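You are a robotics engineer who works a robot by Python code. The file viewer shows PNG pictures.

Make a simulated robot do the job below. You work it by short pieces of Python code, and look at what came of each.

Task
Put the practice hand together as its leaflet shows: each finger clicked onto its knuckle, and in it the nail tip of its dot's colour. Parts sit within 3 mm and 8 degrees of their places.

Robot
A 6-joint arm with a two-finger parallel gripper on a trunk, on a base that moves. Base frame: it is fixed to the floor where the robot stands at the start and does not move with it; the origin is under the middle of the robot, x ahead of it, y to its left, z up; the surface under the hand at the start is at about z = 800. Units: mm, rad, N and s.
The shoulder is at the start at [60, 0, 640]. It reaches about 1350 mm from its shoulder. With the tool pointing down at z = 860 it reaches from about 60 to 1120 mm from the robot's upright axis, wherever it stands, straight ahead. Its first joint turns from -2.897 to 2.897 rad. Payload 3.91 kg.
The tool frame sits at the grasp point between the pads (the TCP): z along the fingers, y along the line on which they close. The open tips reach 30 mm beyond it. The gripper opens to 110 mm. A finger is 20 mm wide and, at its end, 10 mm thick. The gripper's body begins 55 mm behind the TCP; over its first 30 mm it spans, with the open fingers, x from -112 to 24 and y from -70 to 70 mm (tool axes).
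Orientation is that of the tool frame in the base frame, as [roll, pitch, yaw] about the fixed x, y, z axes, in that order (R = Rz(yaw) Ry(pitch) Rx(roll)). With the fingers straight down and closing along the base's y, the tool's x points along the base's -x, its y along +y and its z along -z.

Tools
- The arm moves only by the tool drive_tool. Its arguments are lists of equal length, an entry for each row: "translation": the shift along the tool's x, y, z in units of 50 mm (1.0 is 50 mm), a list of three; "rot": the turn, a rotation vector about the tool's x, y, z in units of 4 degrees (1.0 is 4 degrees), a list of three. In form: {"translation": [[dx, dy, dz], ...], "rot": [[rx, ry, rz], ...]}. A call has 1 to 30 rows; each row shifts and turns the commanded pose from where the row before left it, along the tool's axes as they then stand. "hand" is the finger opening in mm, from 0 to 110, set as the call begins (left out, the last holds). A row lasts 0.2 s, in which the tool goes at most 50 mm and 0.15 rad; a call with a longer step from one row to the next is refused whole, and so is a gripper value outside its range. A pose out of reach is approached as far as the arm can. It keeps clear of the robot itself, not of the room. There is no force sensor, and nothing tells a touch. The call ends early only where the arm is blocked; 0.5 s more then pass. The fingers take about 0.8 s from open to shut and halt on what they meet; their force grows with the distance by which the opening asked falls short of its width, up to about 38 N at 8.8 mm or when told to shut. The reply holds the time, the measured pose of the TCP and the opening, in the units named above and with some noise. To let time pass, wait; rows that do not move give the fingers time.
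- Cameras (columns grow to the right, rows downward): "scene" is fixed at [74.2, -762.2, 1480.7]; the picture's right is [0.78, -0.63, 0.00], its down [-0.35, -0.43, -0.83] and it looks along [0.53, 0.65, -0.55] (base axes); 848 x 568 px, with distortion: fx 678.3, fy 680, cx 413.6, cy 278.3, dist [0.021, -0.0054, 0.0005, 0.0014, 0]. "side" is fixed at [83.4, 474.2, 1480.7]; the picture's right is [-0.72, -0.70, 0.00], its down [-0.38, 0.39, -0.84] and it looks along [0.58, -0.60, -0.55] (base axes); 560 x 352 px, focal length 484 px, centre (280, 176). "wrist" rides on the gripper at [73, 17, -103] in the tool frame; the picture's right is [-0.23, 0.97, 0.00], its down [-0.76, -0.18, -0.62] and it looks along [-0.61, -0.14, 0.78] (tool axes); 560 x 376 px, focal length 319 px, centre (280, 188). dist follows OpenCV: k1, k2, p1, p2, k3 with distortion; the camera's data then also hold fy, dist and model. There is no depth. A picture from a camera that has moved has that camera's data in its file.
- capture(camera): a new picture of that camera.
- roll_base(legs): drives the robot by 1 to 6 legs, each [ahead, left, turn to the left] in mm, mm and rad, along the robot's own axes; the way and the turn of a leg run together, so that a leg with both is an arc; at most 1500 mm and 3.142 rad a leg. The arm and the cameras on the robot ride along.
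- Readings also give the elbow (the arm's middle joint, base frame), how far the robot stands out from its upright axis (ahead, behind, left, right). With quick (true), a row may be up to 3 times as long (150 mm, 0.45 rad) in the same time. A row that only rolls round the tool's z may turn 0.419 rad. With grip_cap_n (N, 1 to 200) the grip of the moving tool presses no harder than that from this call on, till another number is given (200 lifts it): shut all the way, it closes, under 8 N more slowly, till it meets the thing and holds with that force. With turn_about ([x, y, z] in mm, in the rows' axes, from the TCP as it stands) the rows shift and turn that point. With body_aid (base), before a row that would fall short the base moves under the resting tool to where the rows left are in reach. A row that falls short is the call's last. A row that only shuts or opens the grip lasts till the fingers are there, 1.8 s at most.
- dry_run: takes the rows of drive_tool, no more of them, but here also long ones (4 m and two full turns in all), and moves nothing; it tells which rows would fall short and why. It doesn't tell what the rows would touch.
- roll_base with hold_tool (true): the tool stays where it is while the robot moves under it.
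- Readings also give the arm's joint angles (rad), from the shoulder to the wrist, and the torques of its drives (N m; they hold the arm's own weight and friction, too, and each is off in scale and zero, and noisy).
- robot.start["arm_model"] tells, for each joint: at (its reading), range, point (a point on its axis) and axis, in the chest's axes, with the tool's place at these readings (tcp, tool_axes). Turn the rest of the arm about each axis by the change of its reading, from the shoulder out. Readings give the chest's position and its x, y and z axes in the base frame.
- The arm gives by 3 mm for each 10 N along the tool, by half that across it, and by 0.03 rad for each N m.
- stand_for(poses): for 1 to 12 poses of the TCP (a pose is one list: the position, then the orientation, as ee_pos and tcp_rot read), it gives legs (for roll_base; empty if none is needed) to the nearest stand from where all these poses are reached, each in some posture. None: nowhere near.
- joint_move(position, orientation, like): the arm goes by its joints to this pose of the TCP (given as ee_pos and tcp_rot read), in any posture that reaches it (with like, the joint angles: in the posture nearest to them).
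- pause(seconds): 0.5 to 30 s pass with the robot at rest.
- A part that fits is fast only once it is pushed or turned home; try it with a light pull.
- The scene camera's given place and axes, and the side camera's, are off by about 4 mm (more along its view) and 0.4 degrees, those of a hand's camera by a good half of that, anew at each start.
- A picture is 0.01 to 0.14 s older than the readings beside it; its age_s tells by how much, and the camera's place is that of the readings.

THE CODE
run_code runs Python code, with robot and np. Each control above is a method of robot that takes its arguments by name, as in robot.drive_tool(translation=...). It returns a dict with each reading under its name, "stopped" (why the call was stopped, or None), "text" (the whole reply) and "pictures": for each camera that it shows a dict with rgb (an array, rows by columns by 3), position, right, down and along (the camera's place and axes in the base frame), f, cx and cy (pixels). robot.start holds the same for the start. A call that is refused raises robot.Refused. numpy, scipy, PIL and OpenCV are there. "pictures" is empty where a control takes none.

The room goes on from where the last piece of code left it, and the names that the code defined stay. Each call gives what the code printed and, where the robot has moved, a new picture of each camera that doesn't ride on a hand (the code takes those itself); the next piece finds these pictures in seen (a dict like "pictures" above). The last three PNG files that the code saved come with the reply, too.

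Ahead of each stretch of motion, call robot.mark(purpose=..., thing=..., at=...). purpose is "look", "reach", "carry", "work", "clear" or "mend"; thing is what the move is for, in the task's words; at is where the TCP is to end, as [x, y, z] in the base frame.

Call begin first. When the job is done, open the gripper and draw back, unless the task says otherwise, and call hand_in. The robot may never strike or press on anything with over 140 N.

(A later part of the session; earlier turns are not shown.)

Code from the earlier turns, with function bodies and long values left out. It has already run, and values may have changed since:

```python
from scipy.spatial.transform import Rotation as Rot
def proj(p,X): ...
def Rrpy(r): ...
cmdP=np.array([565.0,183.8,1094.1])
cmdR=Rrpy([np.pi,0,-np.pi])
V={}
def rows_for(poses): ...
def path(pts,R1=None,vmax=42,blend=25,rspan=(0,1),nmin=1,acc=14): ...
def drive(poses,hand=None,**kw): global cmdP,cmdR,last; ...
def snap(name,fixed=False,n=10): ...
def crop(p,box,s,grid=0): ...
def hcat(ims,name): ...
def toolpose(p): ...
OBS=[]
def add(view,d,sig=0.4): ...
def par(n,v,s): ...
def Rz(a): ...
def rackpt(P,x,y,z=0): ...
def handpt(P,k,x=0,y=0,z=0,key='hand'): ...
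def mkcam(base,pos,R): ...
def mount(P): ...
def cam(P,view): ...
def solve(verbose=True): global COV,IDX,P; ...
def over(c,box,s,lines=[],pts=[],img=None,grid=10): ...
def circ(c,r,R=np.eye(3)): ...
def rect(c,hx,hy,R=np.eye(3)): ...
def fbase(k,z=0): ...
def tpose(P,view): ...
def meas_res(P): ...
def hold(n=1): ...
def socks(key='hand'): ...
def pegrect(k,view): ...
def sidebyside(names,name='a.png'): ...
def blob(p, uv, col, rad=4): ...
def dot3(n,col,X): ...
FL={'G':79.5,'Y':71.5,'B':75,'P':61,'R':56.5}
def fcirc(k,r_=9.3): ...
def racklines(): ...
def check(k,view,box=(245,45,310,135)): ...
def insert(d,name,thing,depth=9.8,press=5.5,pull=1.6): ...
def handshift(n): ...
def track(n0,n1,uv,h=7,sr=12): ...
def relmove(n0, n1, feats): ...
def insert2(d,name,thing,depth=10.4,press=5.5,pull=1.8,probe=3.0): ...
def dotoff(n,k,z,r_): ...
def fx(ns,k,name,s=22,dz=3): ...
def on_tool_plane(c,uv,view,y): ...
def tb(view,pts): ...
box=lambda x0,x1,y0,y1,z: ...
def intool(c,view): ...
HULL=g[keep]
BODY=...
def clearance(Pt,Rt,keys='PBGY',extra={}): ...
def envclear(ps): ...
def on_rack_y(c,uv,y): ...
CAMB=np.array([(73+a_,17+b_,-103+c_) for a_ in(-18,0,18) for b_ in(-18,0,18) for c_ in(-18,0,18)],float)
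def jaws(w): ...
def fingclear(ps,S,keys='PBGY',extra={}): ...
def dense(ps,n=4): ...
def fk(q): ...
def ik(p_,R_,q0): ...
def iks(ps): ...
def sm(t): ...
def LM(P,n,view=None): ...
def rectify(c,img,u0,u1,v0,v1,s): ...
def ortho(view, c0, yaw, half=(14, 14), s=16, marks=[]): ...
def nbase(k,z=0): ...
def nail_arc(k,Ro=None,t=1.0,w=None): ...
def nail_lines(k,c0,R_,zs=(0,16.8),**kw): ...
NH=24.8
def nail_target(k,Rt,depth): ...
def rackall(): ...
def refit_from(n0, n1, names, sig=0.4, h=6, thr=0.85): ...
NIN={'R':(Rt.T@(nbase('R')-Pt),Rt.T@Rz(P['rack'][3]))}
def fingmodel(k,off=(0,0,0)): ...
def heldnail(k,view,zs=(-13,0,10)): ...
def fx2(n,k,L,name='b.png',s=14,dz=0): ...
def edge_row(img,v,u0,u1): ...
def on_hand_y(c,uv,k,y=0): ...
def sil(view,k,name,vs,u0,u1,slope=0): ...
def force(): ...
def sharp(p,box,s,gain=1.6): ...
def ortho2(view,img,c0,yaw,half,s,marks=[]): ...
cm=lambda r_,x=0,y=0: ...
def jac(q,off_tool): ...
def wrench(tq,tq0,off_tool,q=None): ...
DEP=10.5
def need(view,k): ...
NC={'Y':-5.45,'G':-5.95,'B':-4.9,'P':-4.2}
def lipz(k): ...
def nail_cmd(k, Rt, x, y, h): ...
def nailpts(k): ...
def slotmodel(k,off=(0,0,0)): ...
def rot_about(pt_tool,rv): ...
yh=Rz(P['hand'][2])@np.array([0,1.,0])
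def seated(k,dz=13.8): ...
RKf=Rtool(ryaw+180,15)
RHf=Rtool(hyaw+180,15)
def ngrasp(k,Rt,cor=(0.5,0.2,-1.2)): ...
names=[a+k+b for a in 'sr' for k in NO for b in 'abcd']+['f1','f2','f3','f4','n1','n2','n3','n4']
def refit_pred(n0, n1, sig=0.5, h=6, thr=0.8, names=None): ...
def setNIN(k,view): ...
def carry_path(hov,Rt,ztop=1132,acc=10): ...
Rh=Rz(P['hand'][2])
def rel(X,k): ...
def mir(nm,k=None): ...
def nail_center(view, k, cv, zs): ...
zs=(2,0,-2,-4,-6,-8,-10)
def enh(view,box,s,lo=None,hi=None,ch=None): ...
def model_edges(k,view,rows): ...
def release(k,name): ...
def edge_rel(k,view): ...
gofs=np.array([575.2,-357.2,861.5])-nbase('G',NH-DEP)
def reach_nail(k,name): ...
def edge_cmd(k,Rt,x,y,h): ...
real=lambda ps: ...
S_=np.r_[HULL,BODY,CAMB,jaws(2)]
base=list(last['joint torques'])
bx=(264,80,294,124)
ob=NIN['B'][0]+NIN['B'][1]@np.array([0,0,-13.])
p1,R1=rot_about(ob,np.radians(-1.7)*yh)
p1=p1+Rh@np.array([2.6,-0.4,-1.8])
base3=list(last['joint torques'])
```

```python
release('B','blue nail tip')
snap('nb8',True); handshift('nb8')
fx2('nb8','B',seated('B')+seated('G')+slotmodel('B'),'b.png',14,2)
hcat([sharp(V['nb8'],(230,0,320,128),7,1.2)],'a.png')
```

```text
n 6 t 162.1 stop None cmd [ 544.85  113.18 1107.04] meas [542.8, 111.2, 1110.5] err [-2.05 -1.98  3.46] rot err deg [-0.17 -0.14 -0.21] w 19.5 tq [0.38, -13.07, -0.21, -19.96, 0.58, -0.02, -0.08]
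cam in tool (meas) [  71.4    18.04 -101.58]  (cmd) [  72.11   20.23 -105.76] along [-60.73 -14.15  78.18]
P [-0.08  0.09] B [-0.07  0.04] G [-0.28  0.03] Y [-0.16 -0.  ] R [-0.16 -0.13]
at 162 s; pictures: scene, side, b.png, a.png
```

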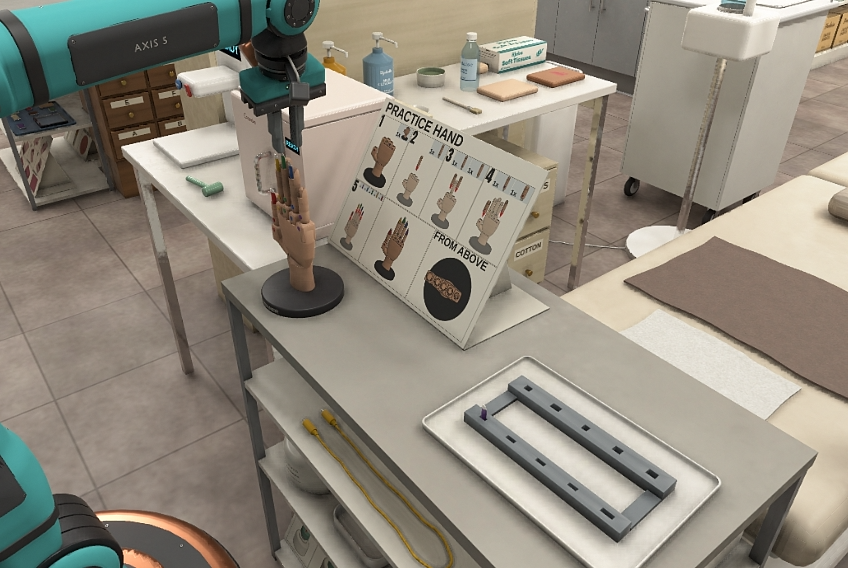

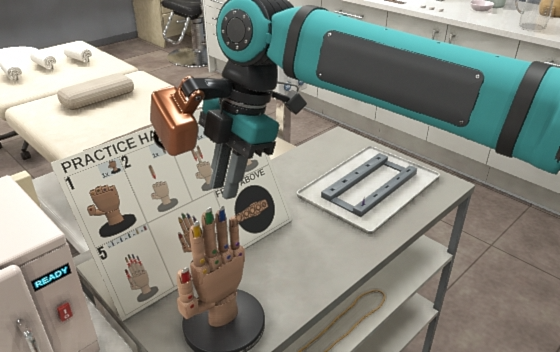

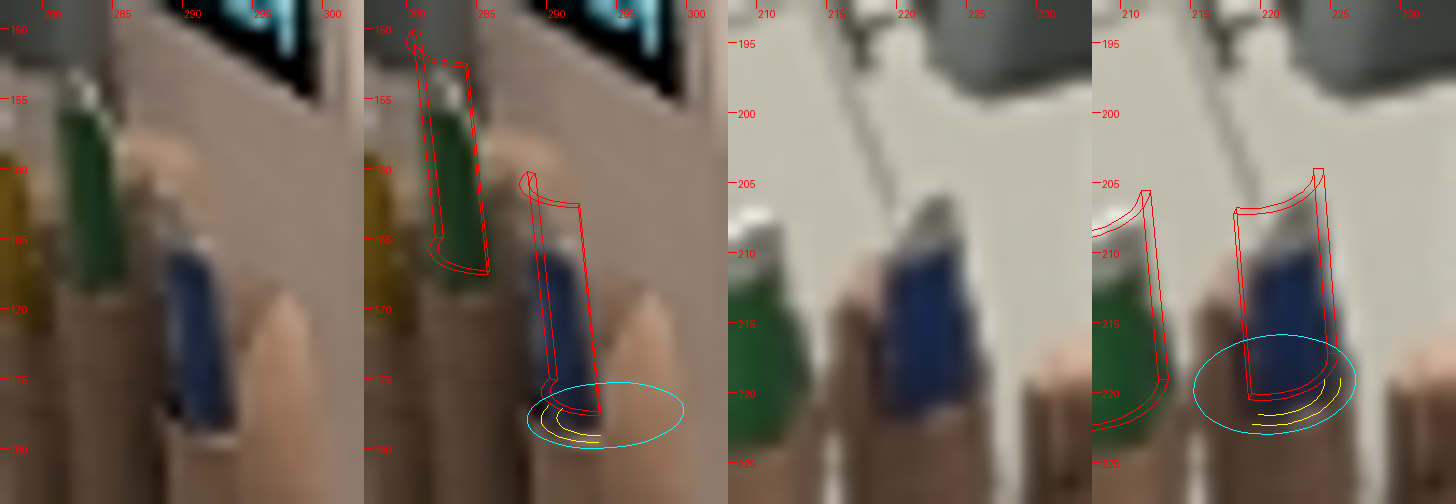

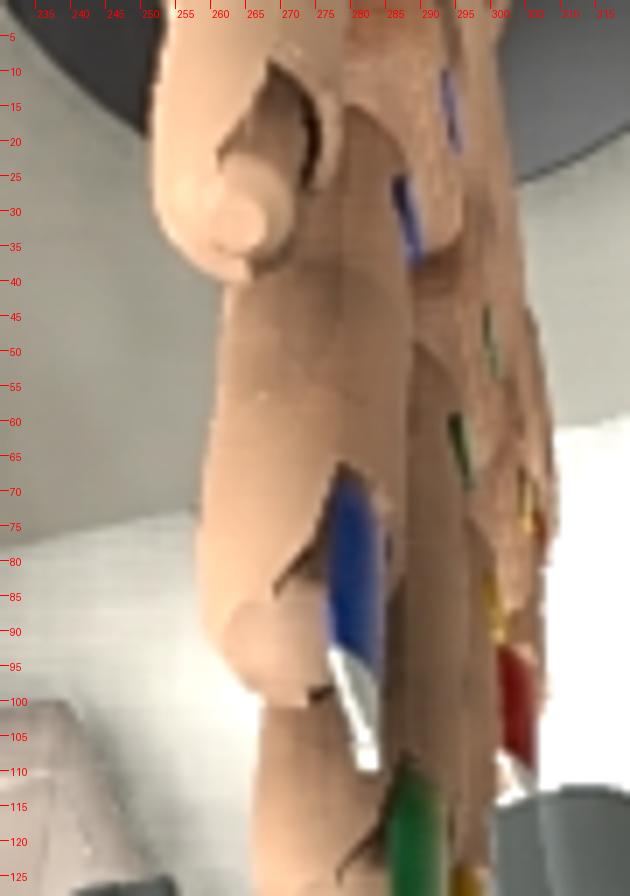

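```python
def reach_nail(k):
    gN=nbase(k,NH-DEP)+gofs+[0.3,0,-0.3]; pre=gN+[0.2,-0.3,11]
    pts=[[cmdP[0]+2,cmdP[1]-70,cmdP[2]+2],[gN[0],gN[1]+8,930],pre]
    ps=path(pts,RKf,vmax=42,blend=[50,45],rspan=(0.05,0.8),acc=12)
    print(len(ps),envclear(dense(ps)),fingclear(dense(ps),np.r_[HULL,BODY,CAMB,jaws(20)],'PBGYR',{'Y':14,'R':14,'G':14,'B':14}),[p_.round(0) for p_,_ in ps[-5:]])
    return gN,ps
gN,ps=reach_nail('P')
assert fingclear(dense(ps),np.r_[HULL,BODY,CAMB,jaws(20)],'PBGYR',{'Y':14,'R':14,'G':14,'B':14})[0]>14
robot.mark(purpose='reach',thing='purple nail tip',at=[float(x) for x in gN])
drive(ps,hand=20)
snap('np1',True)
c=cam(P,'np1')
for nm in names:
    try:
        u=proj(c,LM(P,nm))[0]
        if 0<u[0]<560 and 0<u[1]<260: print(nm,u,end='; ')
    except Exception as e: pass
hcat([over(c,(0,0,380,260),3,rackall(),img=V['np1'],grid=20)],'a.png')
hcat([sharp(V['np1'],(104,124,144,156),12,1.1),sharp(V['np1'],(240,8,272,36),14,1.1),sharp(V['np1'],(264,88,296,150),12,1.3)],'b.png')
```

```text
16 {'leaflet': (106.5, 63, 5), 'cabinet': (166.1, 0, 5)} (21.1, 'G', 0) [array([ 571., -260.,  951.]), array([ 573., -290.,  926.]), array([ 574., -303.,  899.]), array([ 574., -306.,  880.]), array([ 574., -307.,  872.])]
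n 16 t 166.2 stop None cmd [ 574.45 -307.46  872.2 ] meas [573.2, -308.8, 874.1] err [-1.25 -1.34  1.9 ] rot err deg [ 0.01 -0.09 -0.06] w 19.5 tq [-0.64, -30.32, -0.48, -19.28, 0.49, 0.5, -0.03]
cam in tool (meas) [  73.26   17.56 -102.91]  (cmd) [  74.04   19.07 -105.04] along [-60.82 -14.33  78.07]
sPa [284.98 111.65]; sPb [275.63 113.7 ]; sPc [270.63  97.61]; sPd [280.45  95.38]; sGa [260.23  22.77]; sGb [248.34  25.91]; rBa [135.29 144.02]; rBb [121.14 147.12]; rBc [109.65 134.55]; rBd [124.36 131.21]; f1 [168.49 162.22]; f2 [125.65 171.05]; n1 [307.38 133.6 ]; n2 [268.3  141.65];
at 166 s; pictures: scene, side, a.png, b.png
```

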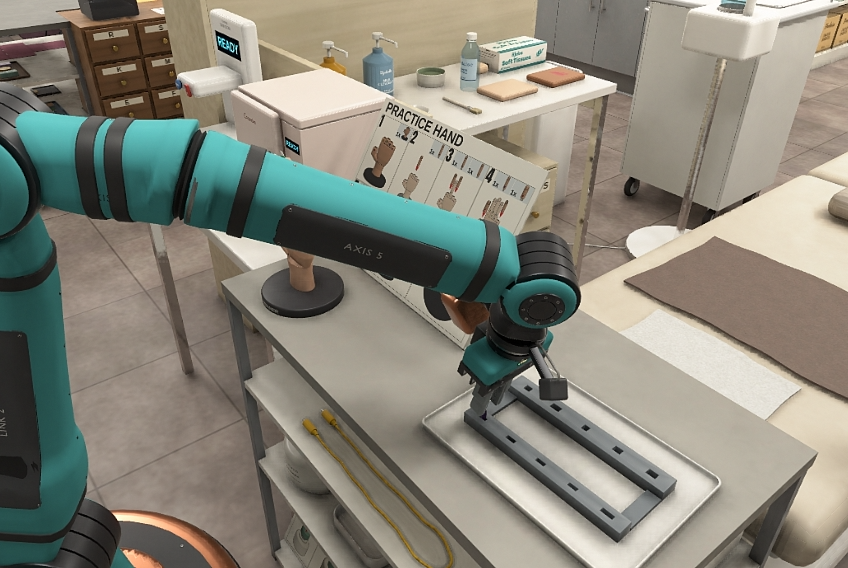

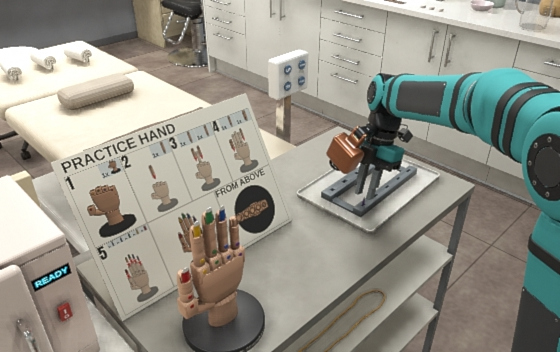

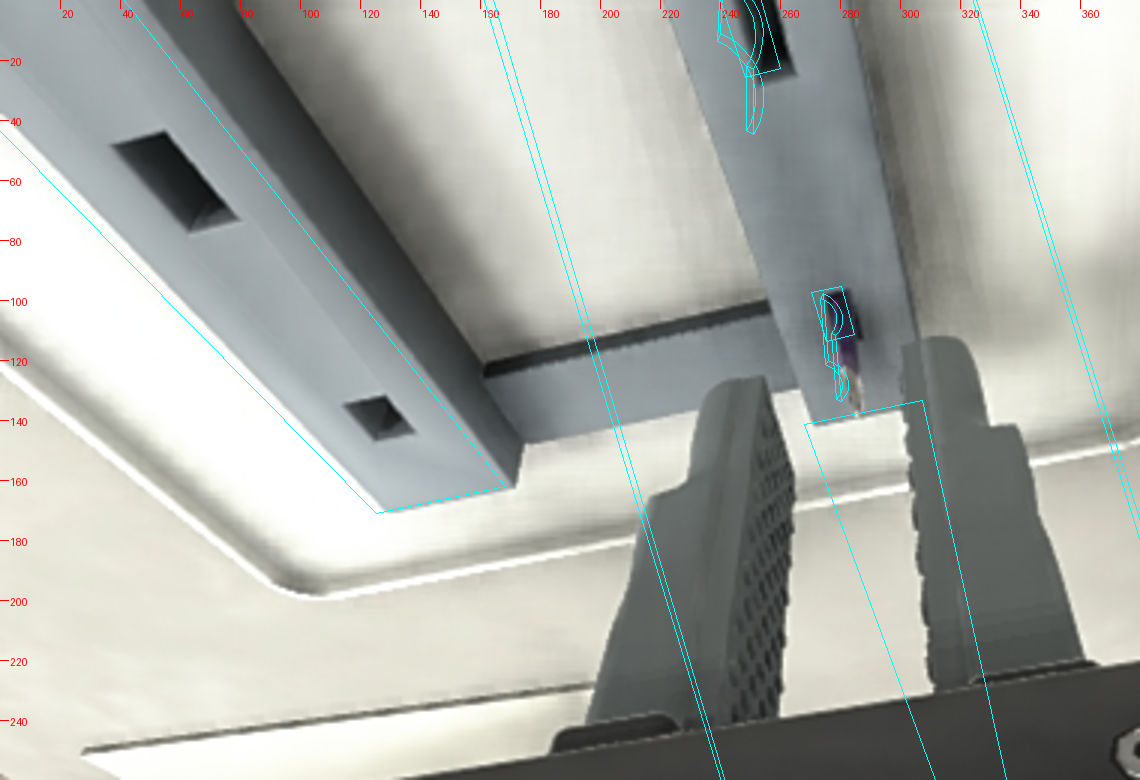

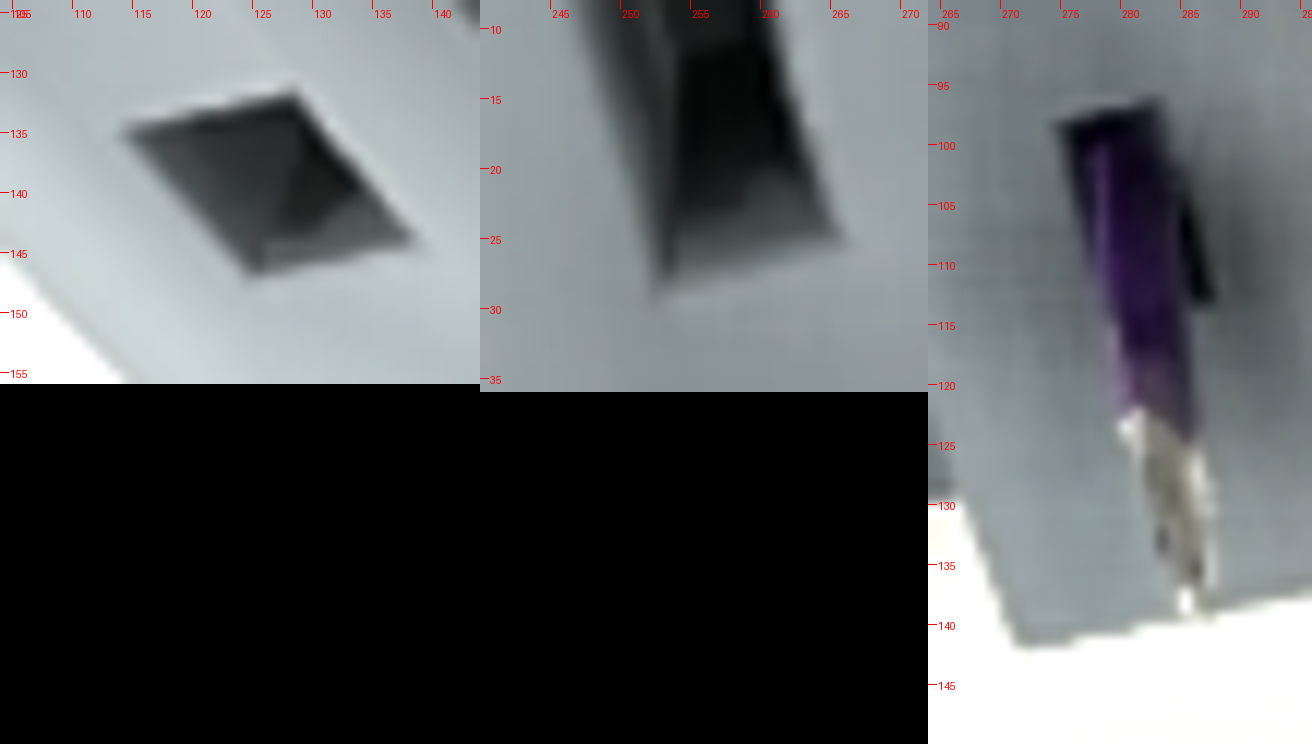

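```python
par('v_np1',np.zeros(6),[2.5]*3+[0.0012]*3)
add('np1',{'rBc':(113.9,134.8),'rBd':(128.6,131.5),'rBa':(138.9,144.3),'rBb':(125.0,147.2),'sGa':(265.7,25.4),'sGb':(252.8,28.8),'sPc':(274.4,98.0),'sPd':(283.3,96.2),'sPa':(288.0,113.2),'n2':(271.4,142.1)},0.5)
solve(False); c=cam(P,'np1')
print({o[1]:(o[2]-proj(c,LM(P,o[1]))[0]).round(1).tolist() for o in OBS if o[0]=='np1'})
d=need('np1','P'); print(P['off'],P['v_np1'][3:]*1000)
for nm in('f3','f4','n3','n4','rGa','sRa'):
    u=proj(cam(P,'S'),LM(P,nm))[0]; print(nm,track('ny10_s','np1_s',u,6,4)[0]-u,end=' ')
print()
for nm in('f1','f2','n1','n2'):
    u=proj(cam(P,'S'),LM(P,nm))[0]; print(nm,track('ny10_s','nb8_s',u,6,4)[0]-u,end=' ')
hcat([over(c,(264,88,296,150),12,nail_lines('P',nbase('P'),Rz(P['rack'][3]),(0,16.8))+racklines(),img=V['np1'],grid=5)],'a.png')
```

```text
{'rBc': [-0.1, -0.2], 'rBd': [-0.0, -0.2], 'rBa': [-0.3, -0.1], 'rBb': [-0.2, -0.3], 'sGa': [1.0, 0.3], 'sGb': [-0.1, 0.7], 'sPc': [0.4, -0.6], 'sPd': [-0.5, -0.2], 'sPa': [-0.1, 0.5], 'n2': [0.2, -0.2]}
dev [ 1.33 -1.53  0.63] need [-1.12  0.7  -9.85]
[-1.04 -0.55  1.73] [ 0.2  -0.66  1.23]
f3 [-0.83  1.17] f4 [-0.67  1.17] n3 [-1.17  1.17] n4 [-1.17  1.17] rGa [-0.67  1.17] sRa [-1.17  1.  ] 
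f1 [-0.17  0.33] f2 [-0.33  0.5 ] n1 [-0.67  0.33] n2 [-0.5   0.33]
at 166 s; pictures: a.png
```

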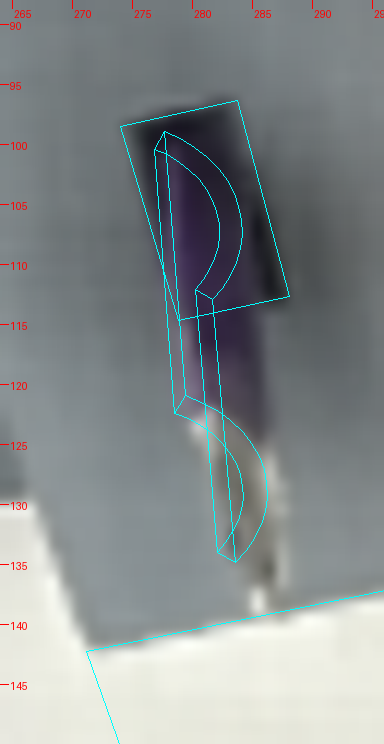

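```python
drive(path([cmdP+[-1.3,0.9,-10.8]],nmin=2),hand=12)
snap('np2')
refit_pred('np1','np2',thr=0.88)
need('np2','P')
c=cam(P,'np2')
hcat([over(c,(250,90,310,160),12,nail_lines('P',nbase('P'),Rz(P['rack'][3]),(0,16.8))+racklines(),img=V['np2'],grid=5),sharp(V['nb2'],(250,90,310,160),12)],'a.png')
```

```text
n 2 t 167.1 stop None cmd [ 573.15 -306.56  861.4 ] meas [571.8, -307.7, 863.4] err [-1.35 -1.14  2.  ] rot err deg [ 0.13 -0.09 -0.06] w 11.9 tq [0.26, -30.81, -0.18, -18.84, 0.49, 0.35, -0.09]
cam in tool (meas) [  74.1    16.98 -103.45]  (cmd) [  74.87   18.59 -105.47] along [-60.63 -14.1   78.25]
tracked {'rBc': [0.2, -0.2], 'rBd': [0.1, -0.4], 'rBa': [-0.5, -0.0], 'rBb': [-0.3, -0.2], 'sGa': [1.0, 0.1], 'sGb': [-0.1, 0.8], 'sPc': [0.3, -0.5], 'sPd': [-0.6, -0.1]}
dev [ 1.43 -0.86  1.53]
dev [ 1.43 -0.86  1.53] need [ 0.02 -0.91 -0.01]
at 167 s; pictures: scene, side, a.png
```

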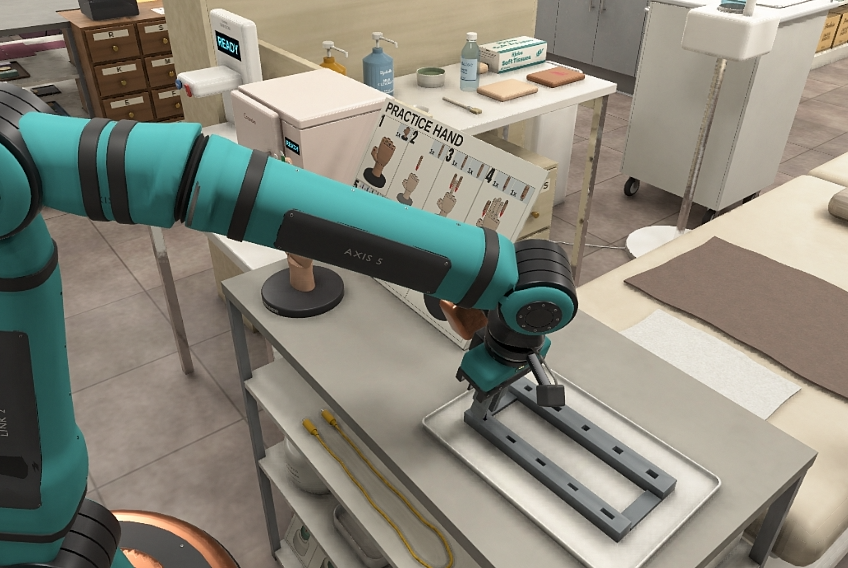

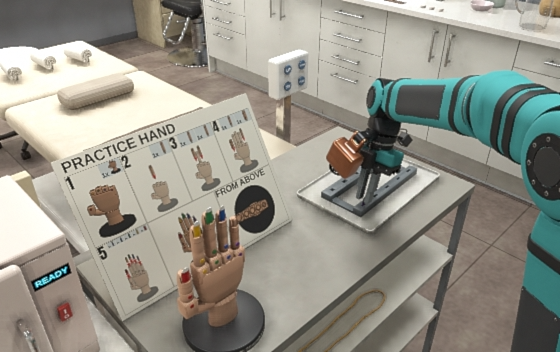

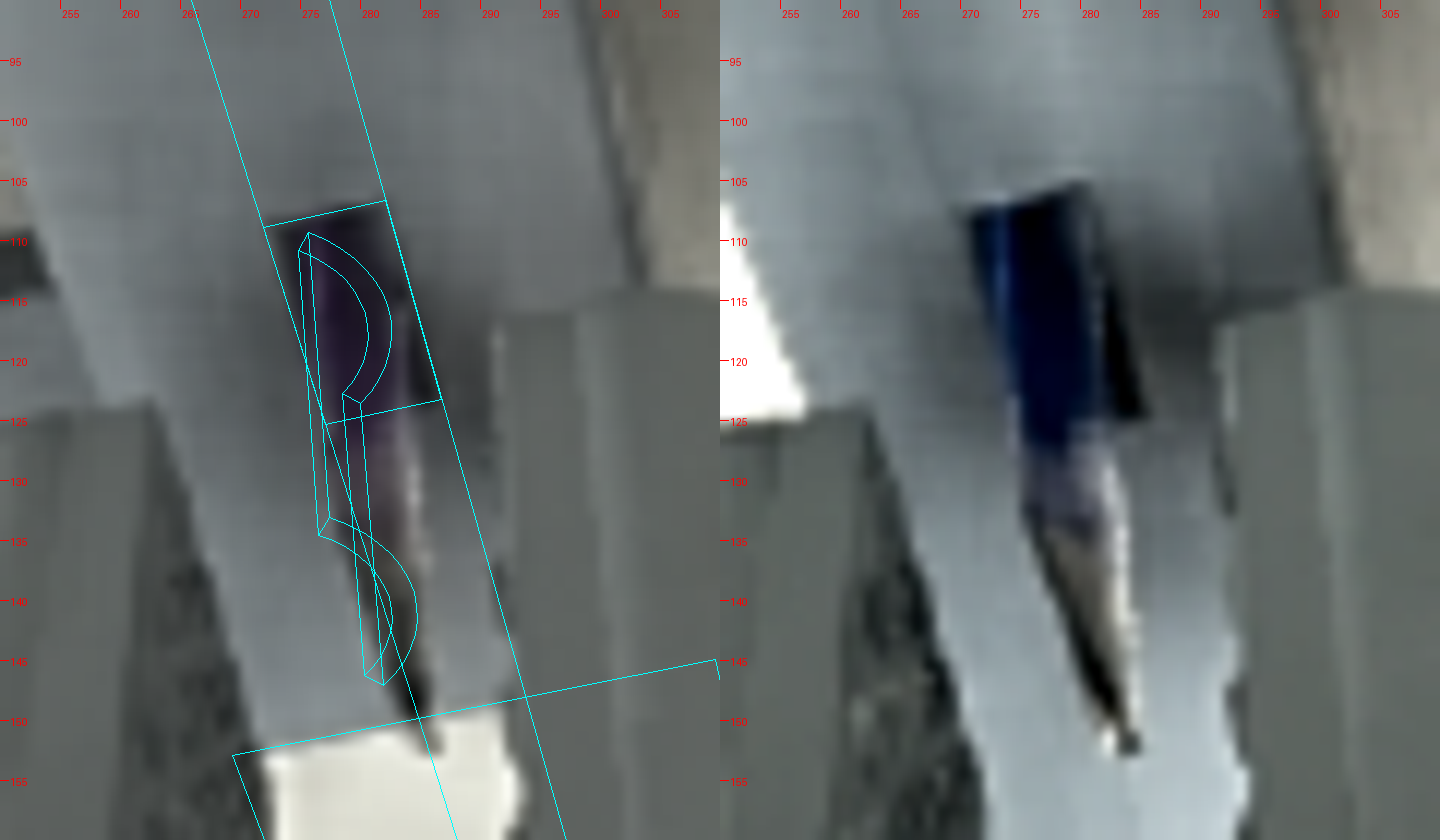

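```python
tq_open=list(last['joint torques'])
drive(hold(1),hand=0)
snap('np3',True)
refit_pred('np2','np3',thr=0.88)
need('np3','P')
print(wrench(last['joint torques'],tq_open,np.array([0,0,40.]))[0])
setNIN('P','np3')
c=cam(P,'np3')
hcat([over(c,(250,90,310,160),12,nail_lines('P',nbase('P'),Rz(P['rack'][3]),(0,16.8)),img=V['np3'],grid=5),sharp(V['np3'],(250,90,310,160),12)],'a.png')
RHl=Rot.from_rotvec(np.radians(-4.5)*yh).as_matrix()@RHf
hov=edge_cmd('P',RHl,-0.2,1.7,4.8); seatN=edge_cmd('P',RHl,1.7,2.0,-8.5); print(hov,seatN)
x0,y0,z0=cmdP
pts=[[x0+0.3,y0,z0+62],[hov[0]-2,hov[1]-90,1095],[hov[0],hov[1]-3,1095],[hov[0],hov[1],hov[2]+14],hov]
ps=path(pts,RHl,vmax=42,blend=[35,50,16,7],rspan=(0.1,0.8),acc=10); print(len(ps),[p_.round(1) for p_,_ in ps[:3]+ps[-6:]])
real=lambda ps:[(p_+P['off']+[0,-2.0,0],R_) for p_,R_ in ps]; EX={'Y':14,'R':14,'G':14,'B':14}
print(envclear(dense(ps)),fingclear(real(dense(ps)),S_,'BGYR',EX),fingclear(real(dense(ps)),nailpts('P'),'BGYR',EX),fingclear(real([(seatN,RHl)]),S_,'BGYR',EX),fingclear(real([(seatN,RHl)]),np.r_[HULL,BODY,CAMB],'BGYR',EX),fingclear(real([(seatN,RHl)]),jaws(20),'BGYR',EX))
for p_,R_ in real(dense(ps))[-22::2]:
    print((Rh.T@(p_+R_@(NIN['P'][0]+NIN['P'][1]@[0,0,-12.5])-handpt(P,'P',NC['P'],0,FL['P']))).round(1),end=' ')
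```

```text
n 1 t 167.6 stop None cmd [ 573.15 -306.56  861.4 ] meas [571.9, -307.9, 863.3] err [-1.25 -1.34  1.9 ] rot err deg [ 0.24 -0.02 -0.1 ] w 1.7 tq [0.78, -29.55, -0.33, -18.59, 0.35, 0.41, -0.08]
cam in tool (meas) [  73.94   16.91 -103.48]  (cmd) [  75.12   18.4  -105.33] along [-60.6  -14.08  78.29]
tracked {'rBc': [0.2, -0.2], 'rBd': [0.1, -0.4], 'rBa': [-0.4, -0.0], 'rBb': [-0.3, -0.2], 'sGa': [0.8, 0.1], 'sGb': [-0.3, 0.6], 'sPc': [0.3, -0.3], 'sPd': [-0.4, -0.1]}
dev [ 1.39 -0.93  1.44]
dev [ 1.39 -0.93  1.44] need [-0.   -0.9   0.03]
[0.43 0.28 1.09]
(array([ 4.61, -0.16, 43.54]), array([[-0.  , -0.97, -0.26],
       [-1.  ,  0.  , -0.  ],
       [ 0.  ,  0.26, -0.97]]))
[ 542.73   93.5  1061.6 ] [ 544.64   93.71 1048.3 ]
17 [array([ 573.2, -306.6,  868. ]), array([ 573.3, -306.6,  884.2]), array([ 573. , -303.2,  909.5]), array([ 542.4,   -2.4, 1087.2]), array([ 541.6,   36.7, 1094.6]), array([ 542.3,   71.8, 1095. ]), array([ 542.7,   92.2, 1084.3]), array([ 542.7,   93.5, 1068.2]), array([ 542.7,   93.5, 1061.6])]
{'leaflet': (103.4, 0, 5), 'cabinet': (151.5, 67, 5)} (4.6, 'B', 63) (8.9, 'B', 63) (4.3, 'B', 0) (41.2, 'G', 0) (5.2, 'B', 0)
[   5.3 -105.1   12.3] [  3.7 -86.3  18.1] [  2.3 -66.8  21.8] [  1.3 -48.3  23.7] [  0.8 -30.7  23.9] [  0.4 -16.9  21.3] [ 0.1 -6.7 16. ] [-0.  -1.3  9.3] [-0.1 -0.6  1.3] [-0.1 -0.3 -4.4] [-0.1 -0.3 -7.7]
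at 168 s; pictures: scene, side, a.png
```

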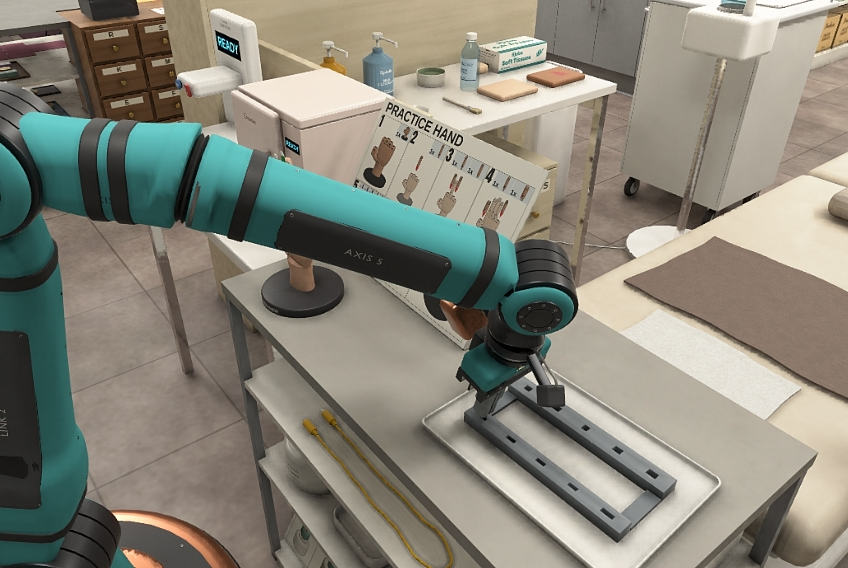

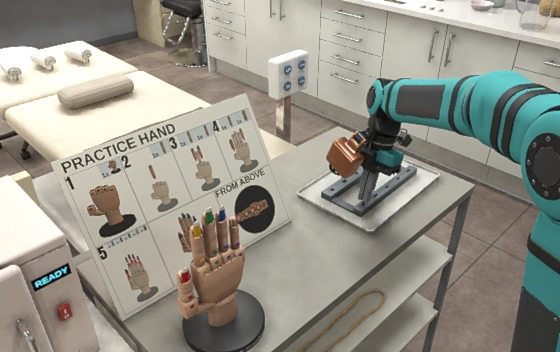

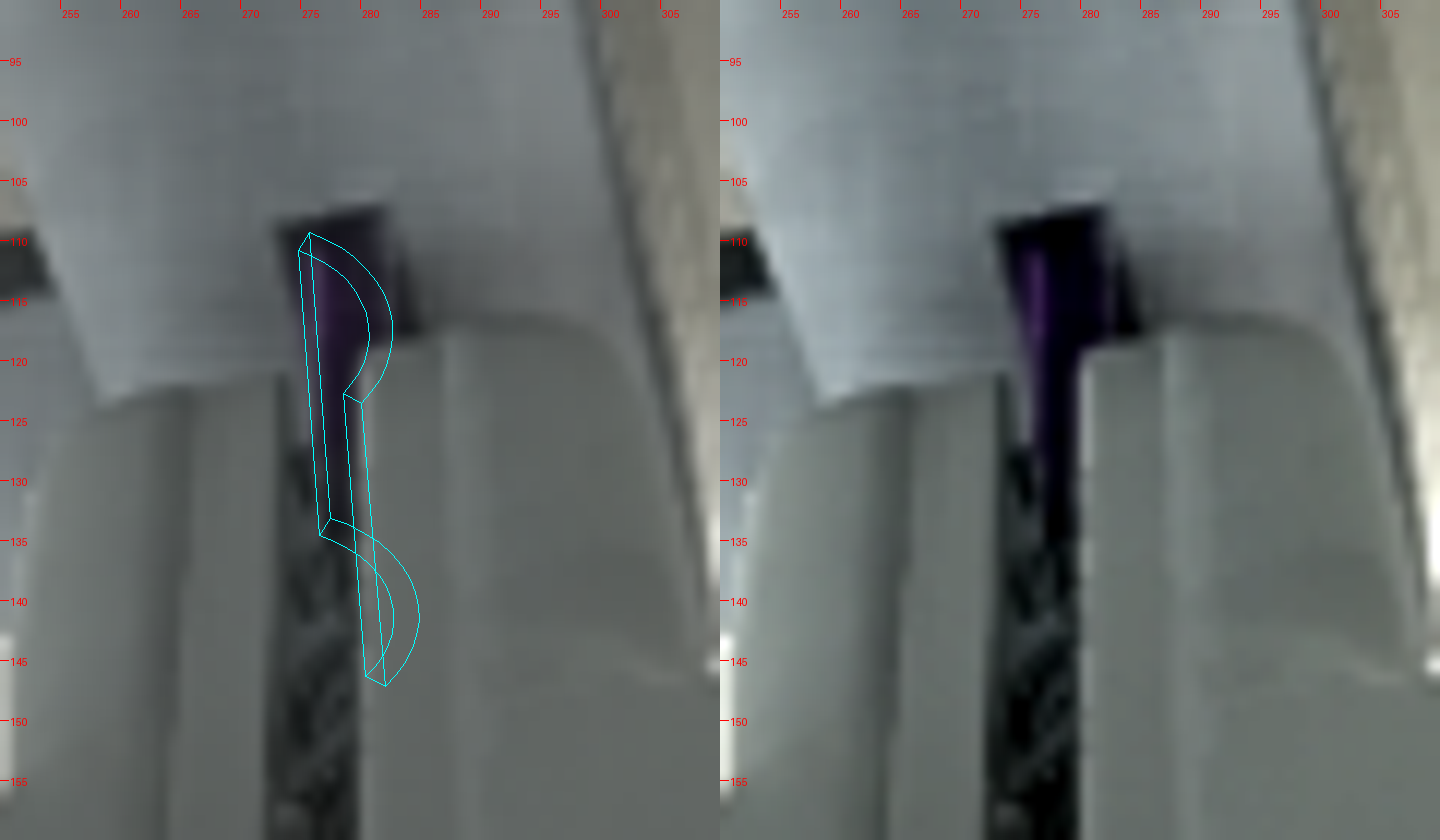

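```python
hov=edge_cmd('P',RHl,-0.6,1.6,4.8)
pts=[[x0+0.3,y0,z0+62],[hov[0]-2,hov[1]-90,1095],[hov[0],hov[1]-3,1095],[hov[0],hov[1],hov[2]+14],hov]
ps=path(pts,RHl,vmax=42,blend=[35,50,16,7],rspan=(0.1,0.8),acc=9)
robot.mark(purpose='carry',thing='purple nail tip',at=[float(x) for x in seatN])
drive(ps)
snap('np4',True,20); base=list(last['joint torques']); handshift('np4')
print('D',nail_center('np4','P','D',zs),'S',nail_center('np4','P','S',zs))
c=cam(P,'np4')
fx2('np4','P',heldnail('P','np4')+slotmodel('P'),'b.png',14,-6)
hcat([over(c,bx,16,heldnail('P','np4')+slotmodel('P',(0,2.0,0)),img=V['np4'],grid=5),enh('np4',bx,16,10,170),enh('nb4',bx,16,10,170)],'a.png')
```

```text
n 17 t 172.0 stop None cmd [ 542.32   93.42 1061.6 ] meas [540.7, 92.7, 1063.3] err [-1.62 -0.72  1.7 ] rot err deg [-0.06 -0.07  0.15] w 1.7 tq [0.36, -12.43, -0.29, -20.32, 0.58, -0.01, -0.02]
cam in tool (meas) [  70.54   16.97 -103.3 ]  (cmd) [  70.81   18.26 -105.31] along [-60.62 -14.15  78.25]
P [-0.11  0.1 ] B [-0.06  0.07] G [-0.3   0.08] Y [-0.17 -0.  ] R [-0.14 -0.13] 
D [0.21, 0.17, -0.05, -0.02, -0.3, -0.25, -0.46] S [-1.99, -1.79, -1.59, -1.63, -1.66, -1.8, -1.73]
at 172 s; pictures: scene, side, b.png, a.png
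```

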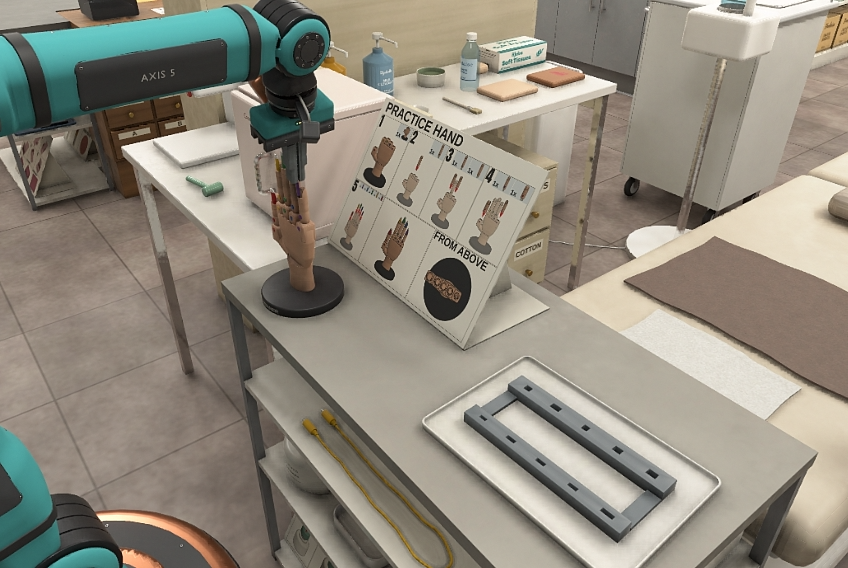

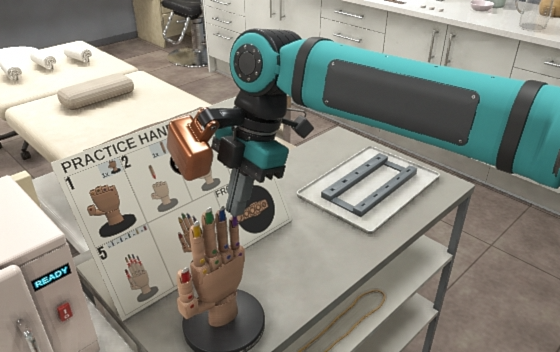

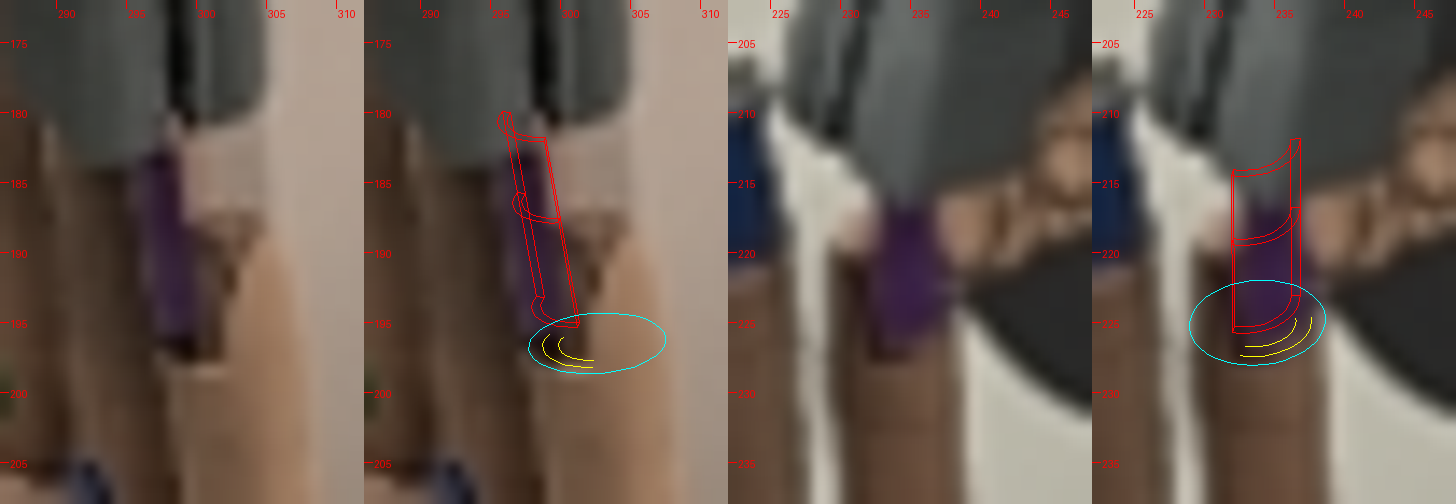

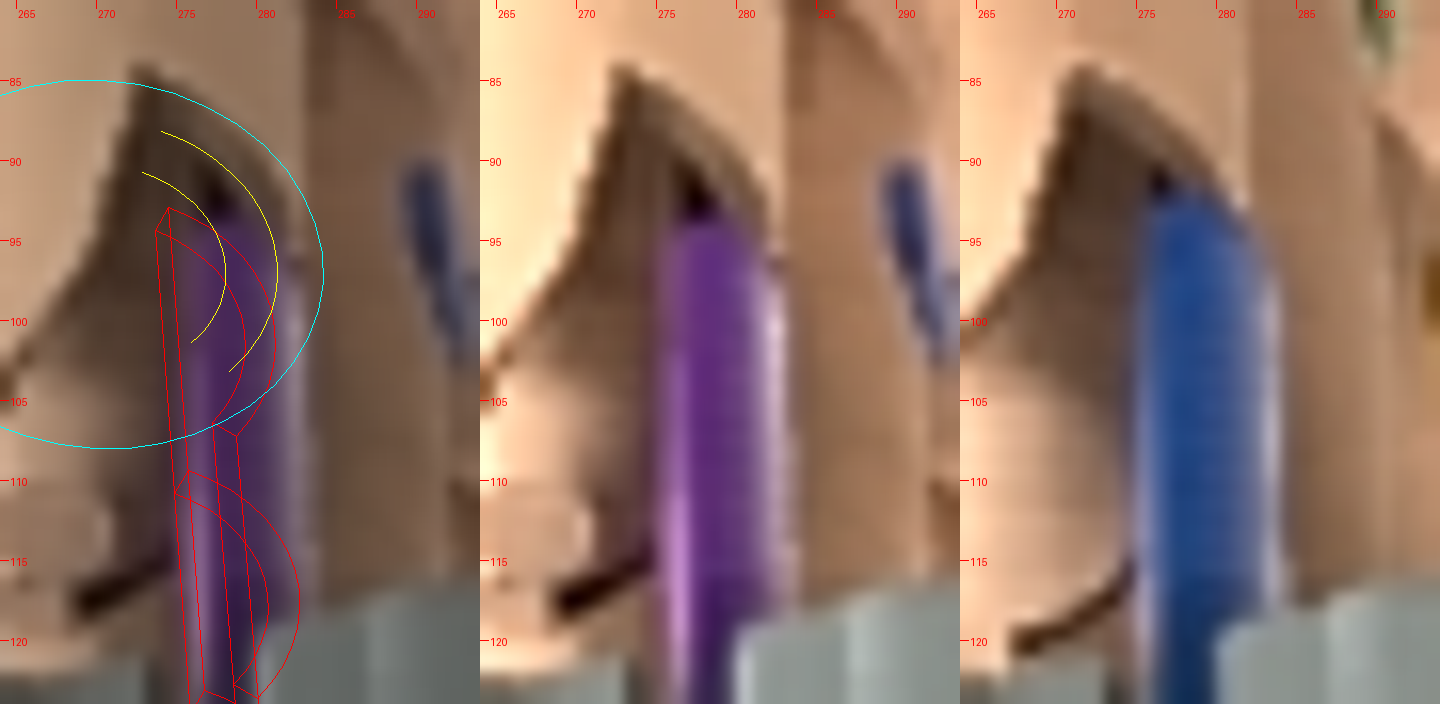

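```python
ob=NIN['P'][0]+NIN['P'][1]@np.array([0,0,-13.])
drive(path([cmdP+Rh@np.array([1.7,-1.2,-1.8])],nmin=2))
snap('np5',True,20)
print(wrench(last['joint torques'],base,ob)[0])
for uv in[(272.5,86),(265,103)]: q,s_=track('np4','np5',uv,4); print(uv,q-np.array(uv),s_)
print('D',nail_center('np5','P','D',zs),'S',nail_center('np5','P','S',zs))
hcat([enh('np5',bx,16,10,170),enh('np5',bx,16,20,140,1),enh('nb5',bx,16,10,170)],'a.png')
fx2('np5','P',slotmodel('P'),'b.png',14,-6)
```

```text
n 2 t 172.7 stop None cmd [ 543.96   92.14 1059.8 ] meas [542.2, 91.3, 1062.9] err [-1.76 -0.84  3.1 ] rot err deg [-0.11  0.15  0.1 ] w 1.7 tq [0.37, -12.98, -0.18, -19.8, 0.44, -0.06, -0.06]
cam in tool (meas) [  74.     17.7  -103.25]  (cmd) [  73.88   18.79 -106.8 ] along [-60.76 -14.36  78.11]
[-0.02  0.43  0.26]
(272.5, 86) [3.17 5.83] 0.975
(265, 103) [3.5  5.83] 0.947
D [1.25, 1.03, 0.97, 0.97, 1.04, 0.85, 0.57] S [-0.6, -0.6, -0.27, -0.1, -0.16, -0.24, -0.12]
at 173 s; pictures: scene, side, a.png, b.png
```

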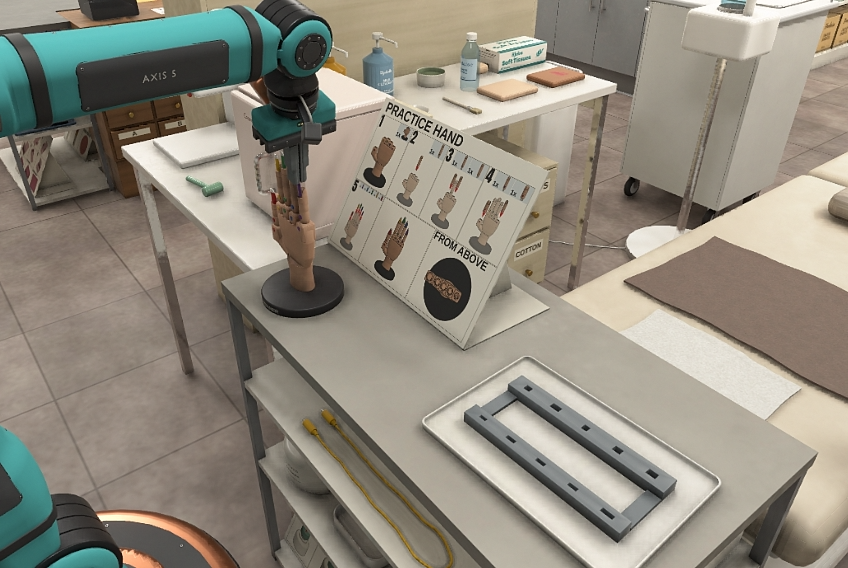

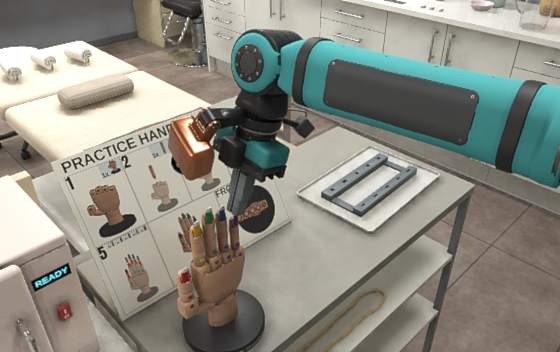

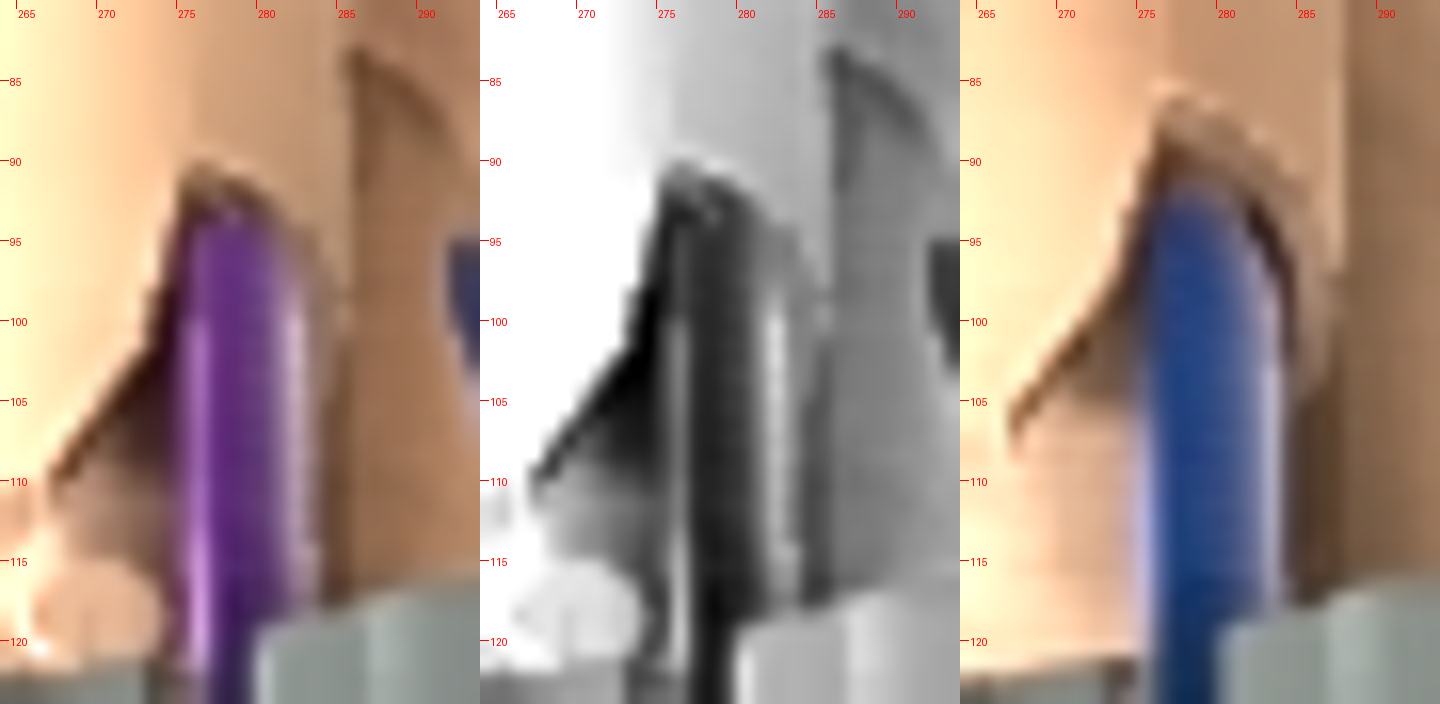

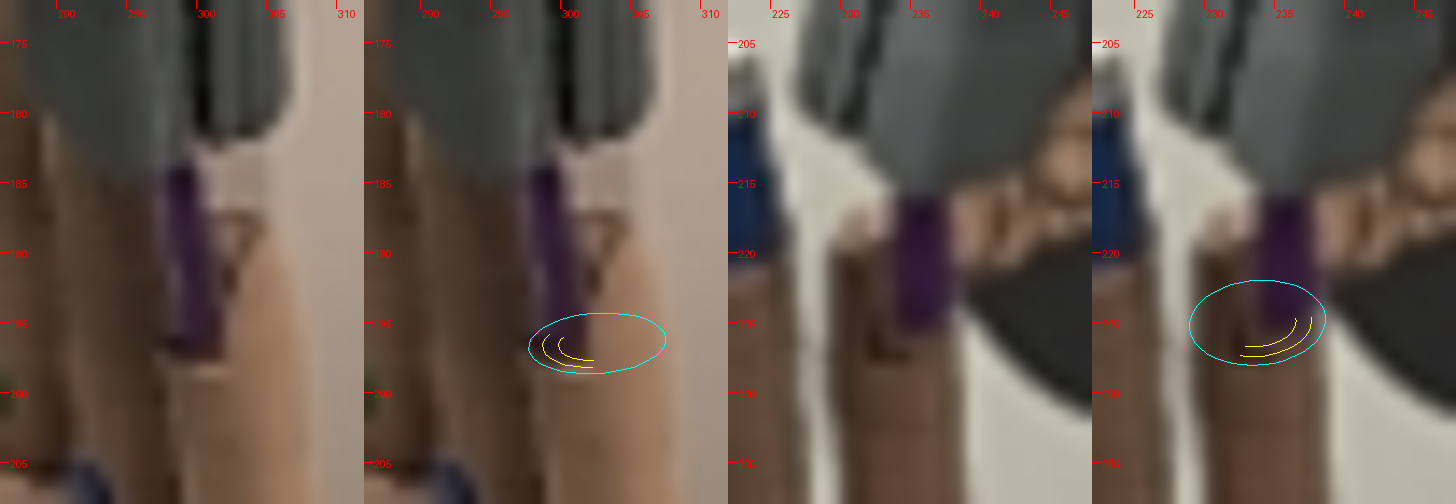

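```python
drive([(cmdP+Rh@np.array([0.85,1.1,-0.6]),cmdR)])
snap('np6',True,20)
print(wrench(last['joint torques'],base,ob)[0])
for uv in[(275.7,91.8),(268.5,108.8)]: q,s_=track('np5','np6',uv,4); print(uv,q-np.array(uv),s_)
print('D',nail_center('np6','P','D',zs),'S',nail_center('np6','P','S',zs))
hcat([enh('np6',bx,16,10,170),enh('np6',bx,16,20,140,1),enh('nb5',bx,16,10,170)],'a.png')
fx2('np6','P',slotmodel('P'),'b.png',14,-6)
```

```text
n 1 t 173.3 stop None cmd [ 544.86   93.19 1059.2 ] meas [542.6, 92.4, 1061.1] err [-2.26 -0.79  1.9 ] rot err deg [-0.11  0.15  0.1 ] w 1.7 tq [-0.34, -13.19, -0.09, -19.83, 0.59, -0.11, -0.03]
cam in tool (meas) [  72.37   16.47 -102.92]  (cmd) [  72.53   18.15 -105.34] along [-60.64 -14.28  78.23]
[-0.08 -0.29  0.15]
(275.7, 91.8) [ 0.83 -0.33] 0.976
(268.5, 108.8) [ 0.83 -1.  ] 0.984
D [0.21, 0.2, 0.14, 0.2, 0.07, -0.01, -0.23] S [-0.53, -0.48, -0.13, -0.15, -0.19, -0.09, 0.01]
at 173 s; pictures: scene, side, a.png, b.png
```

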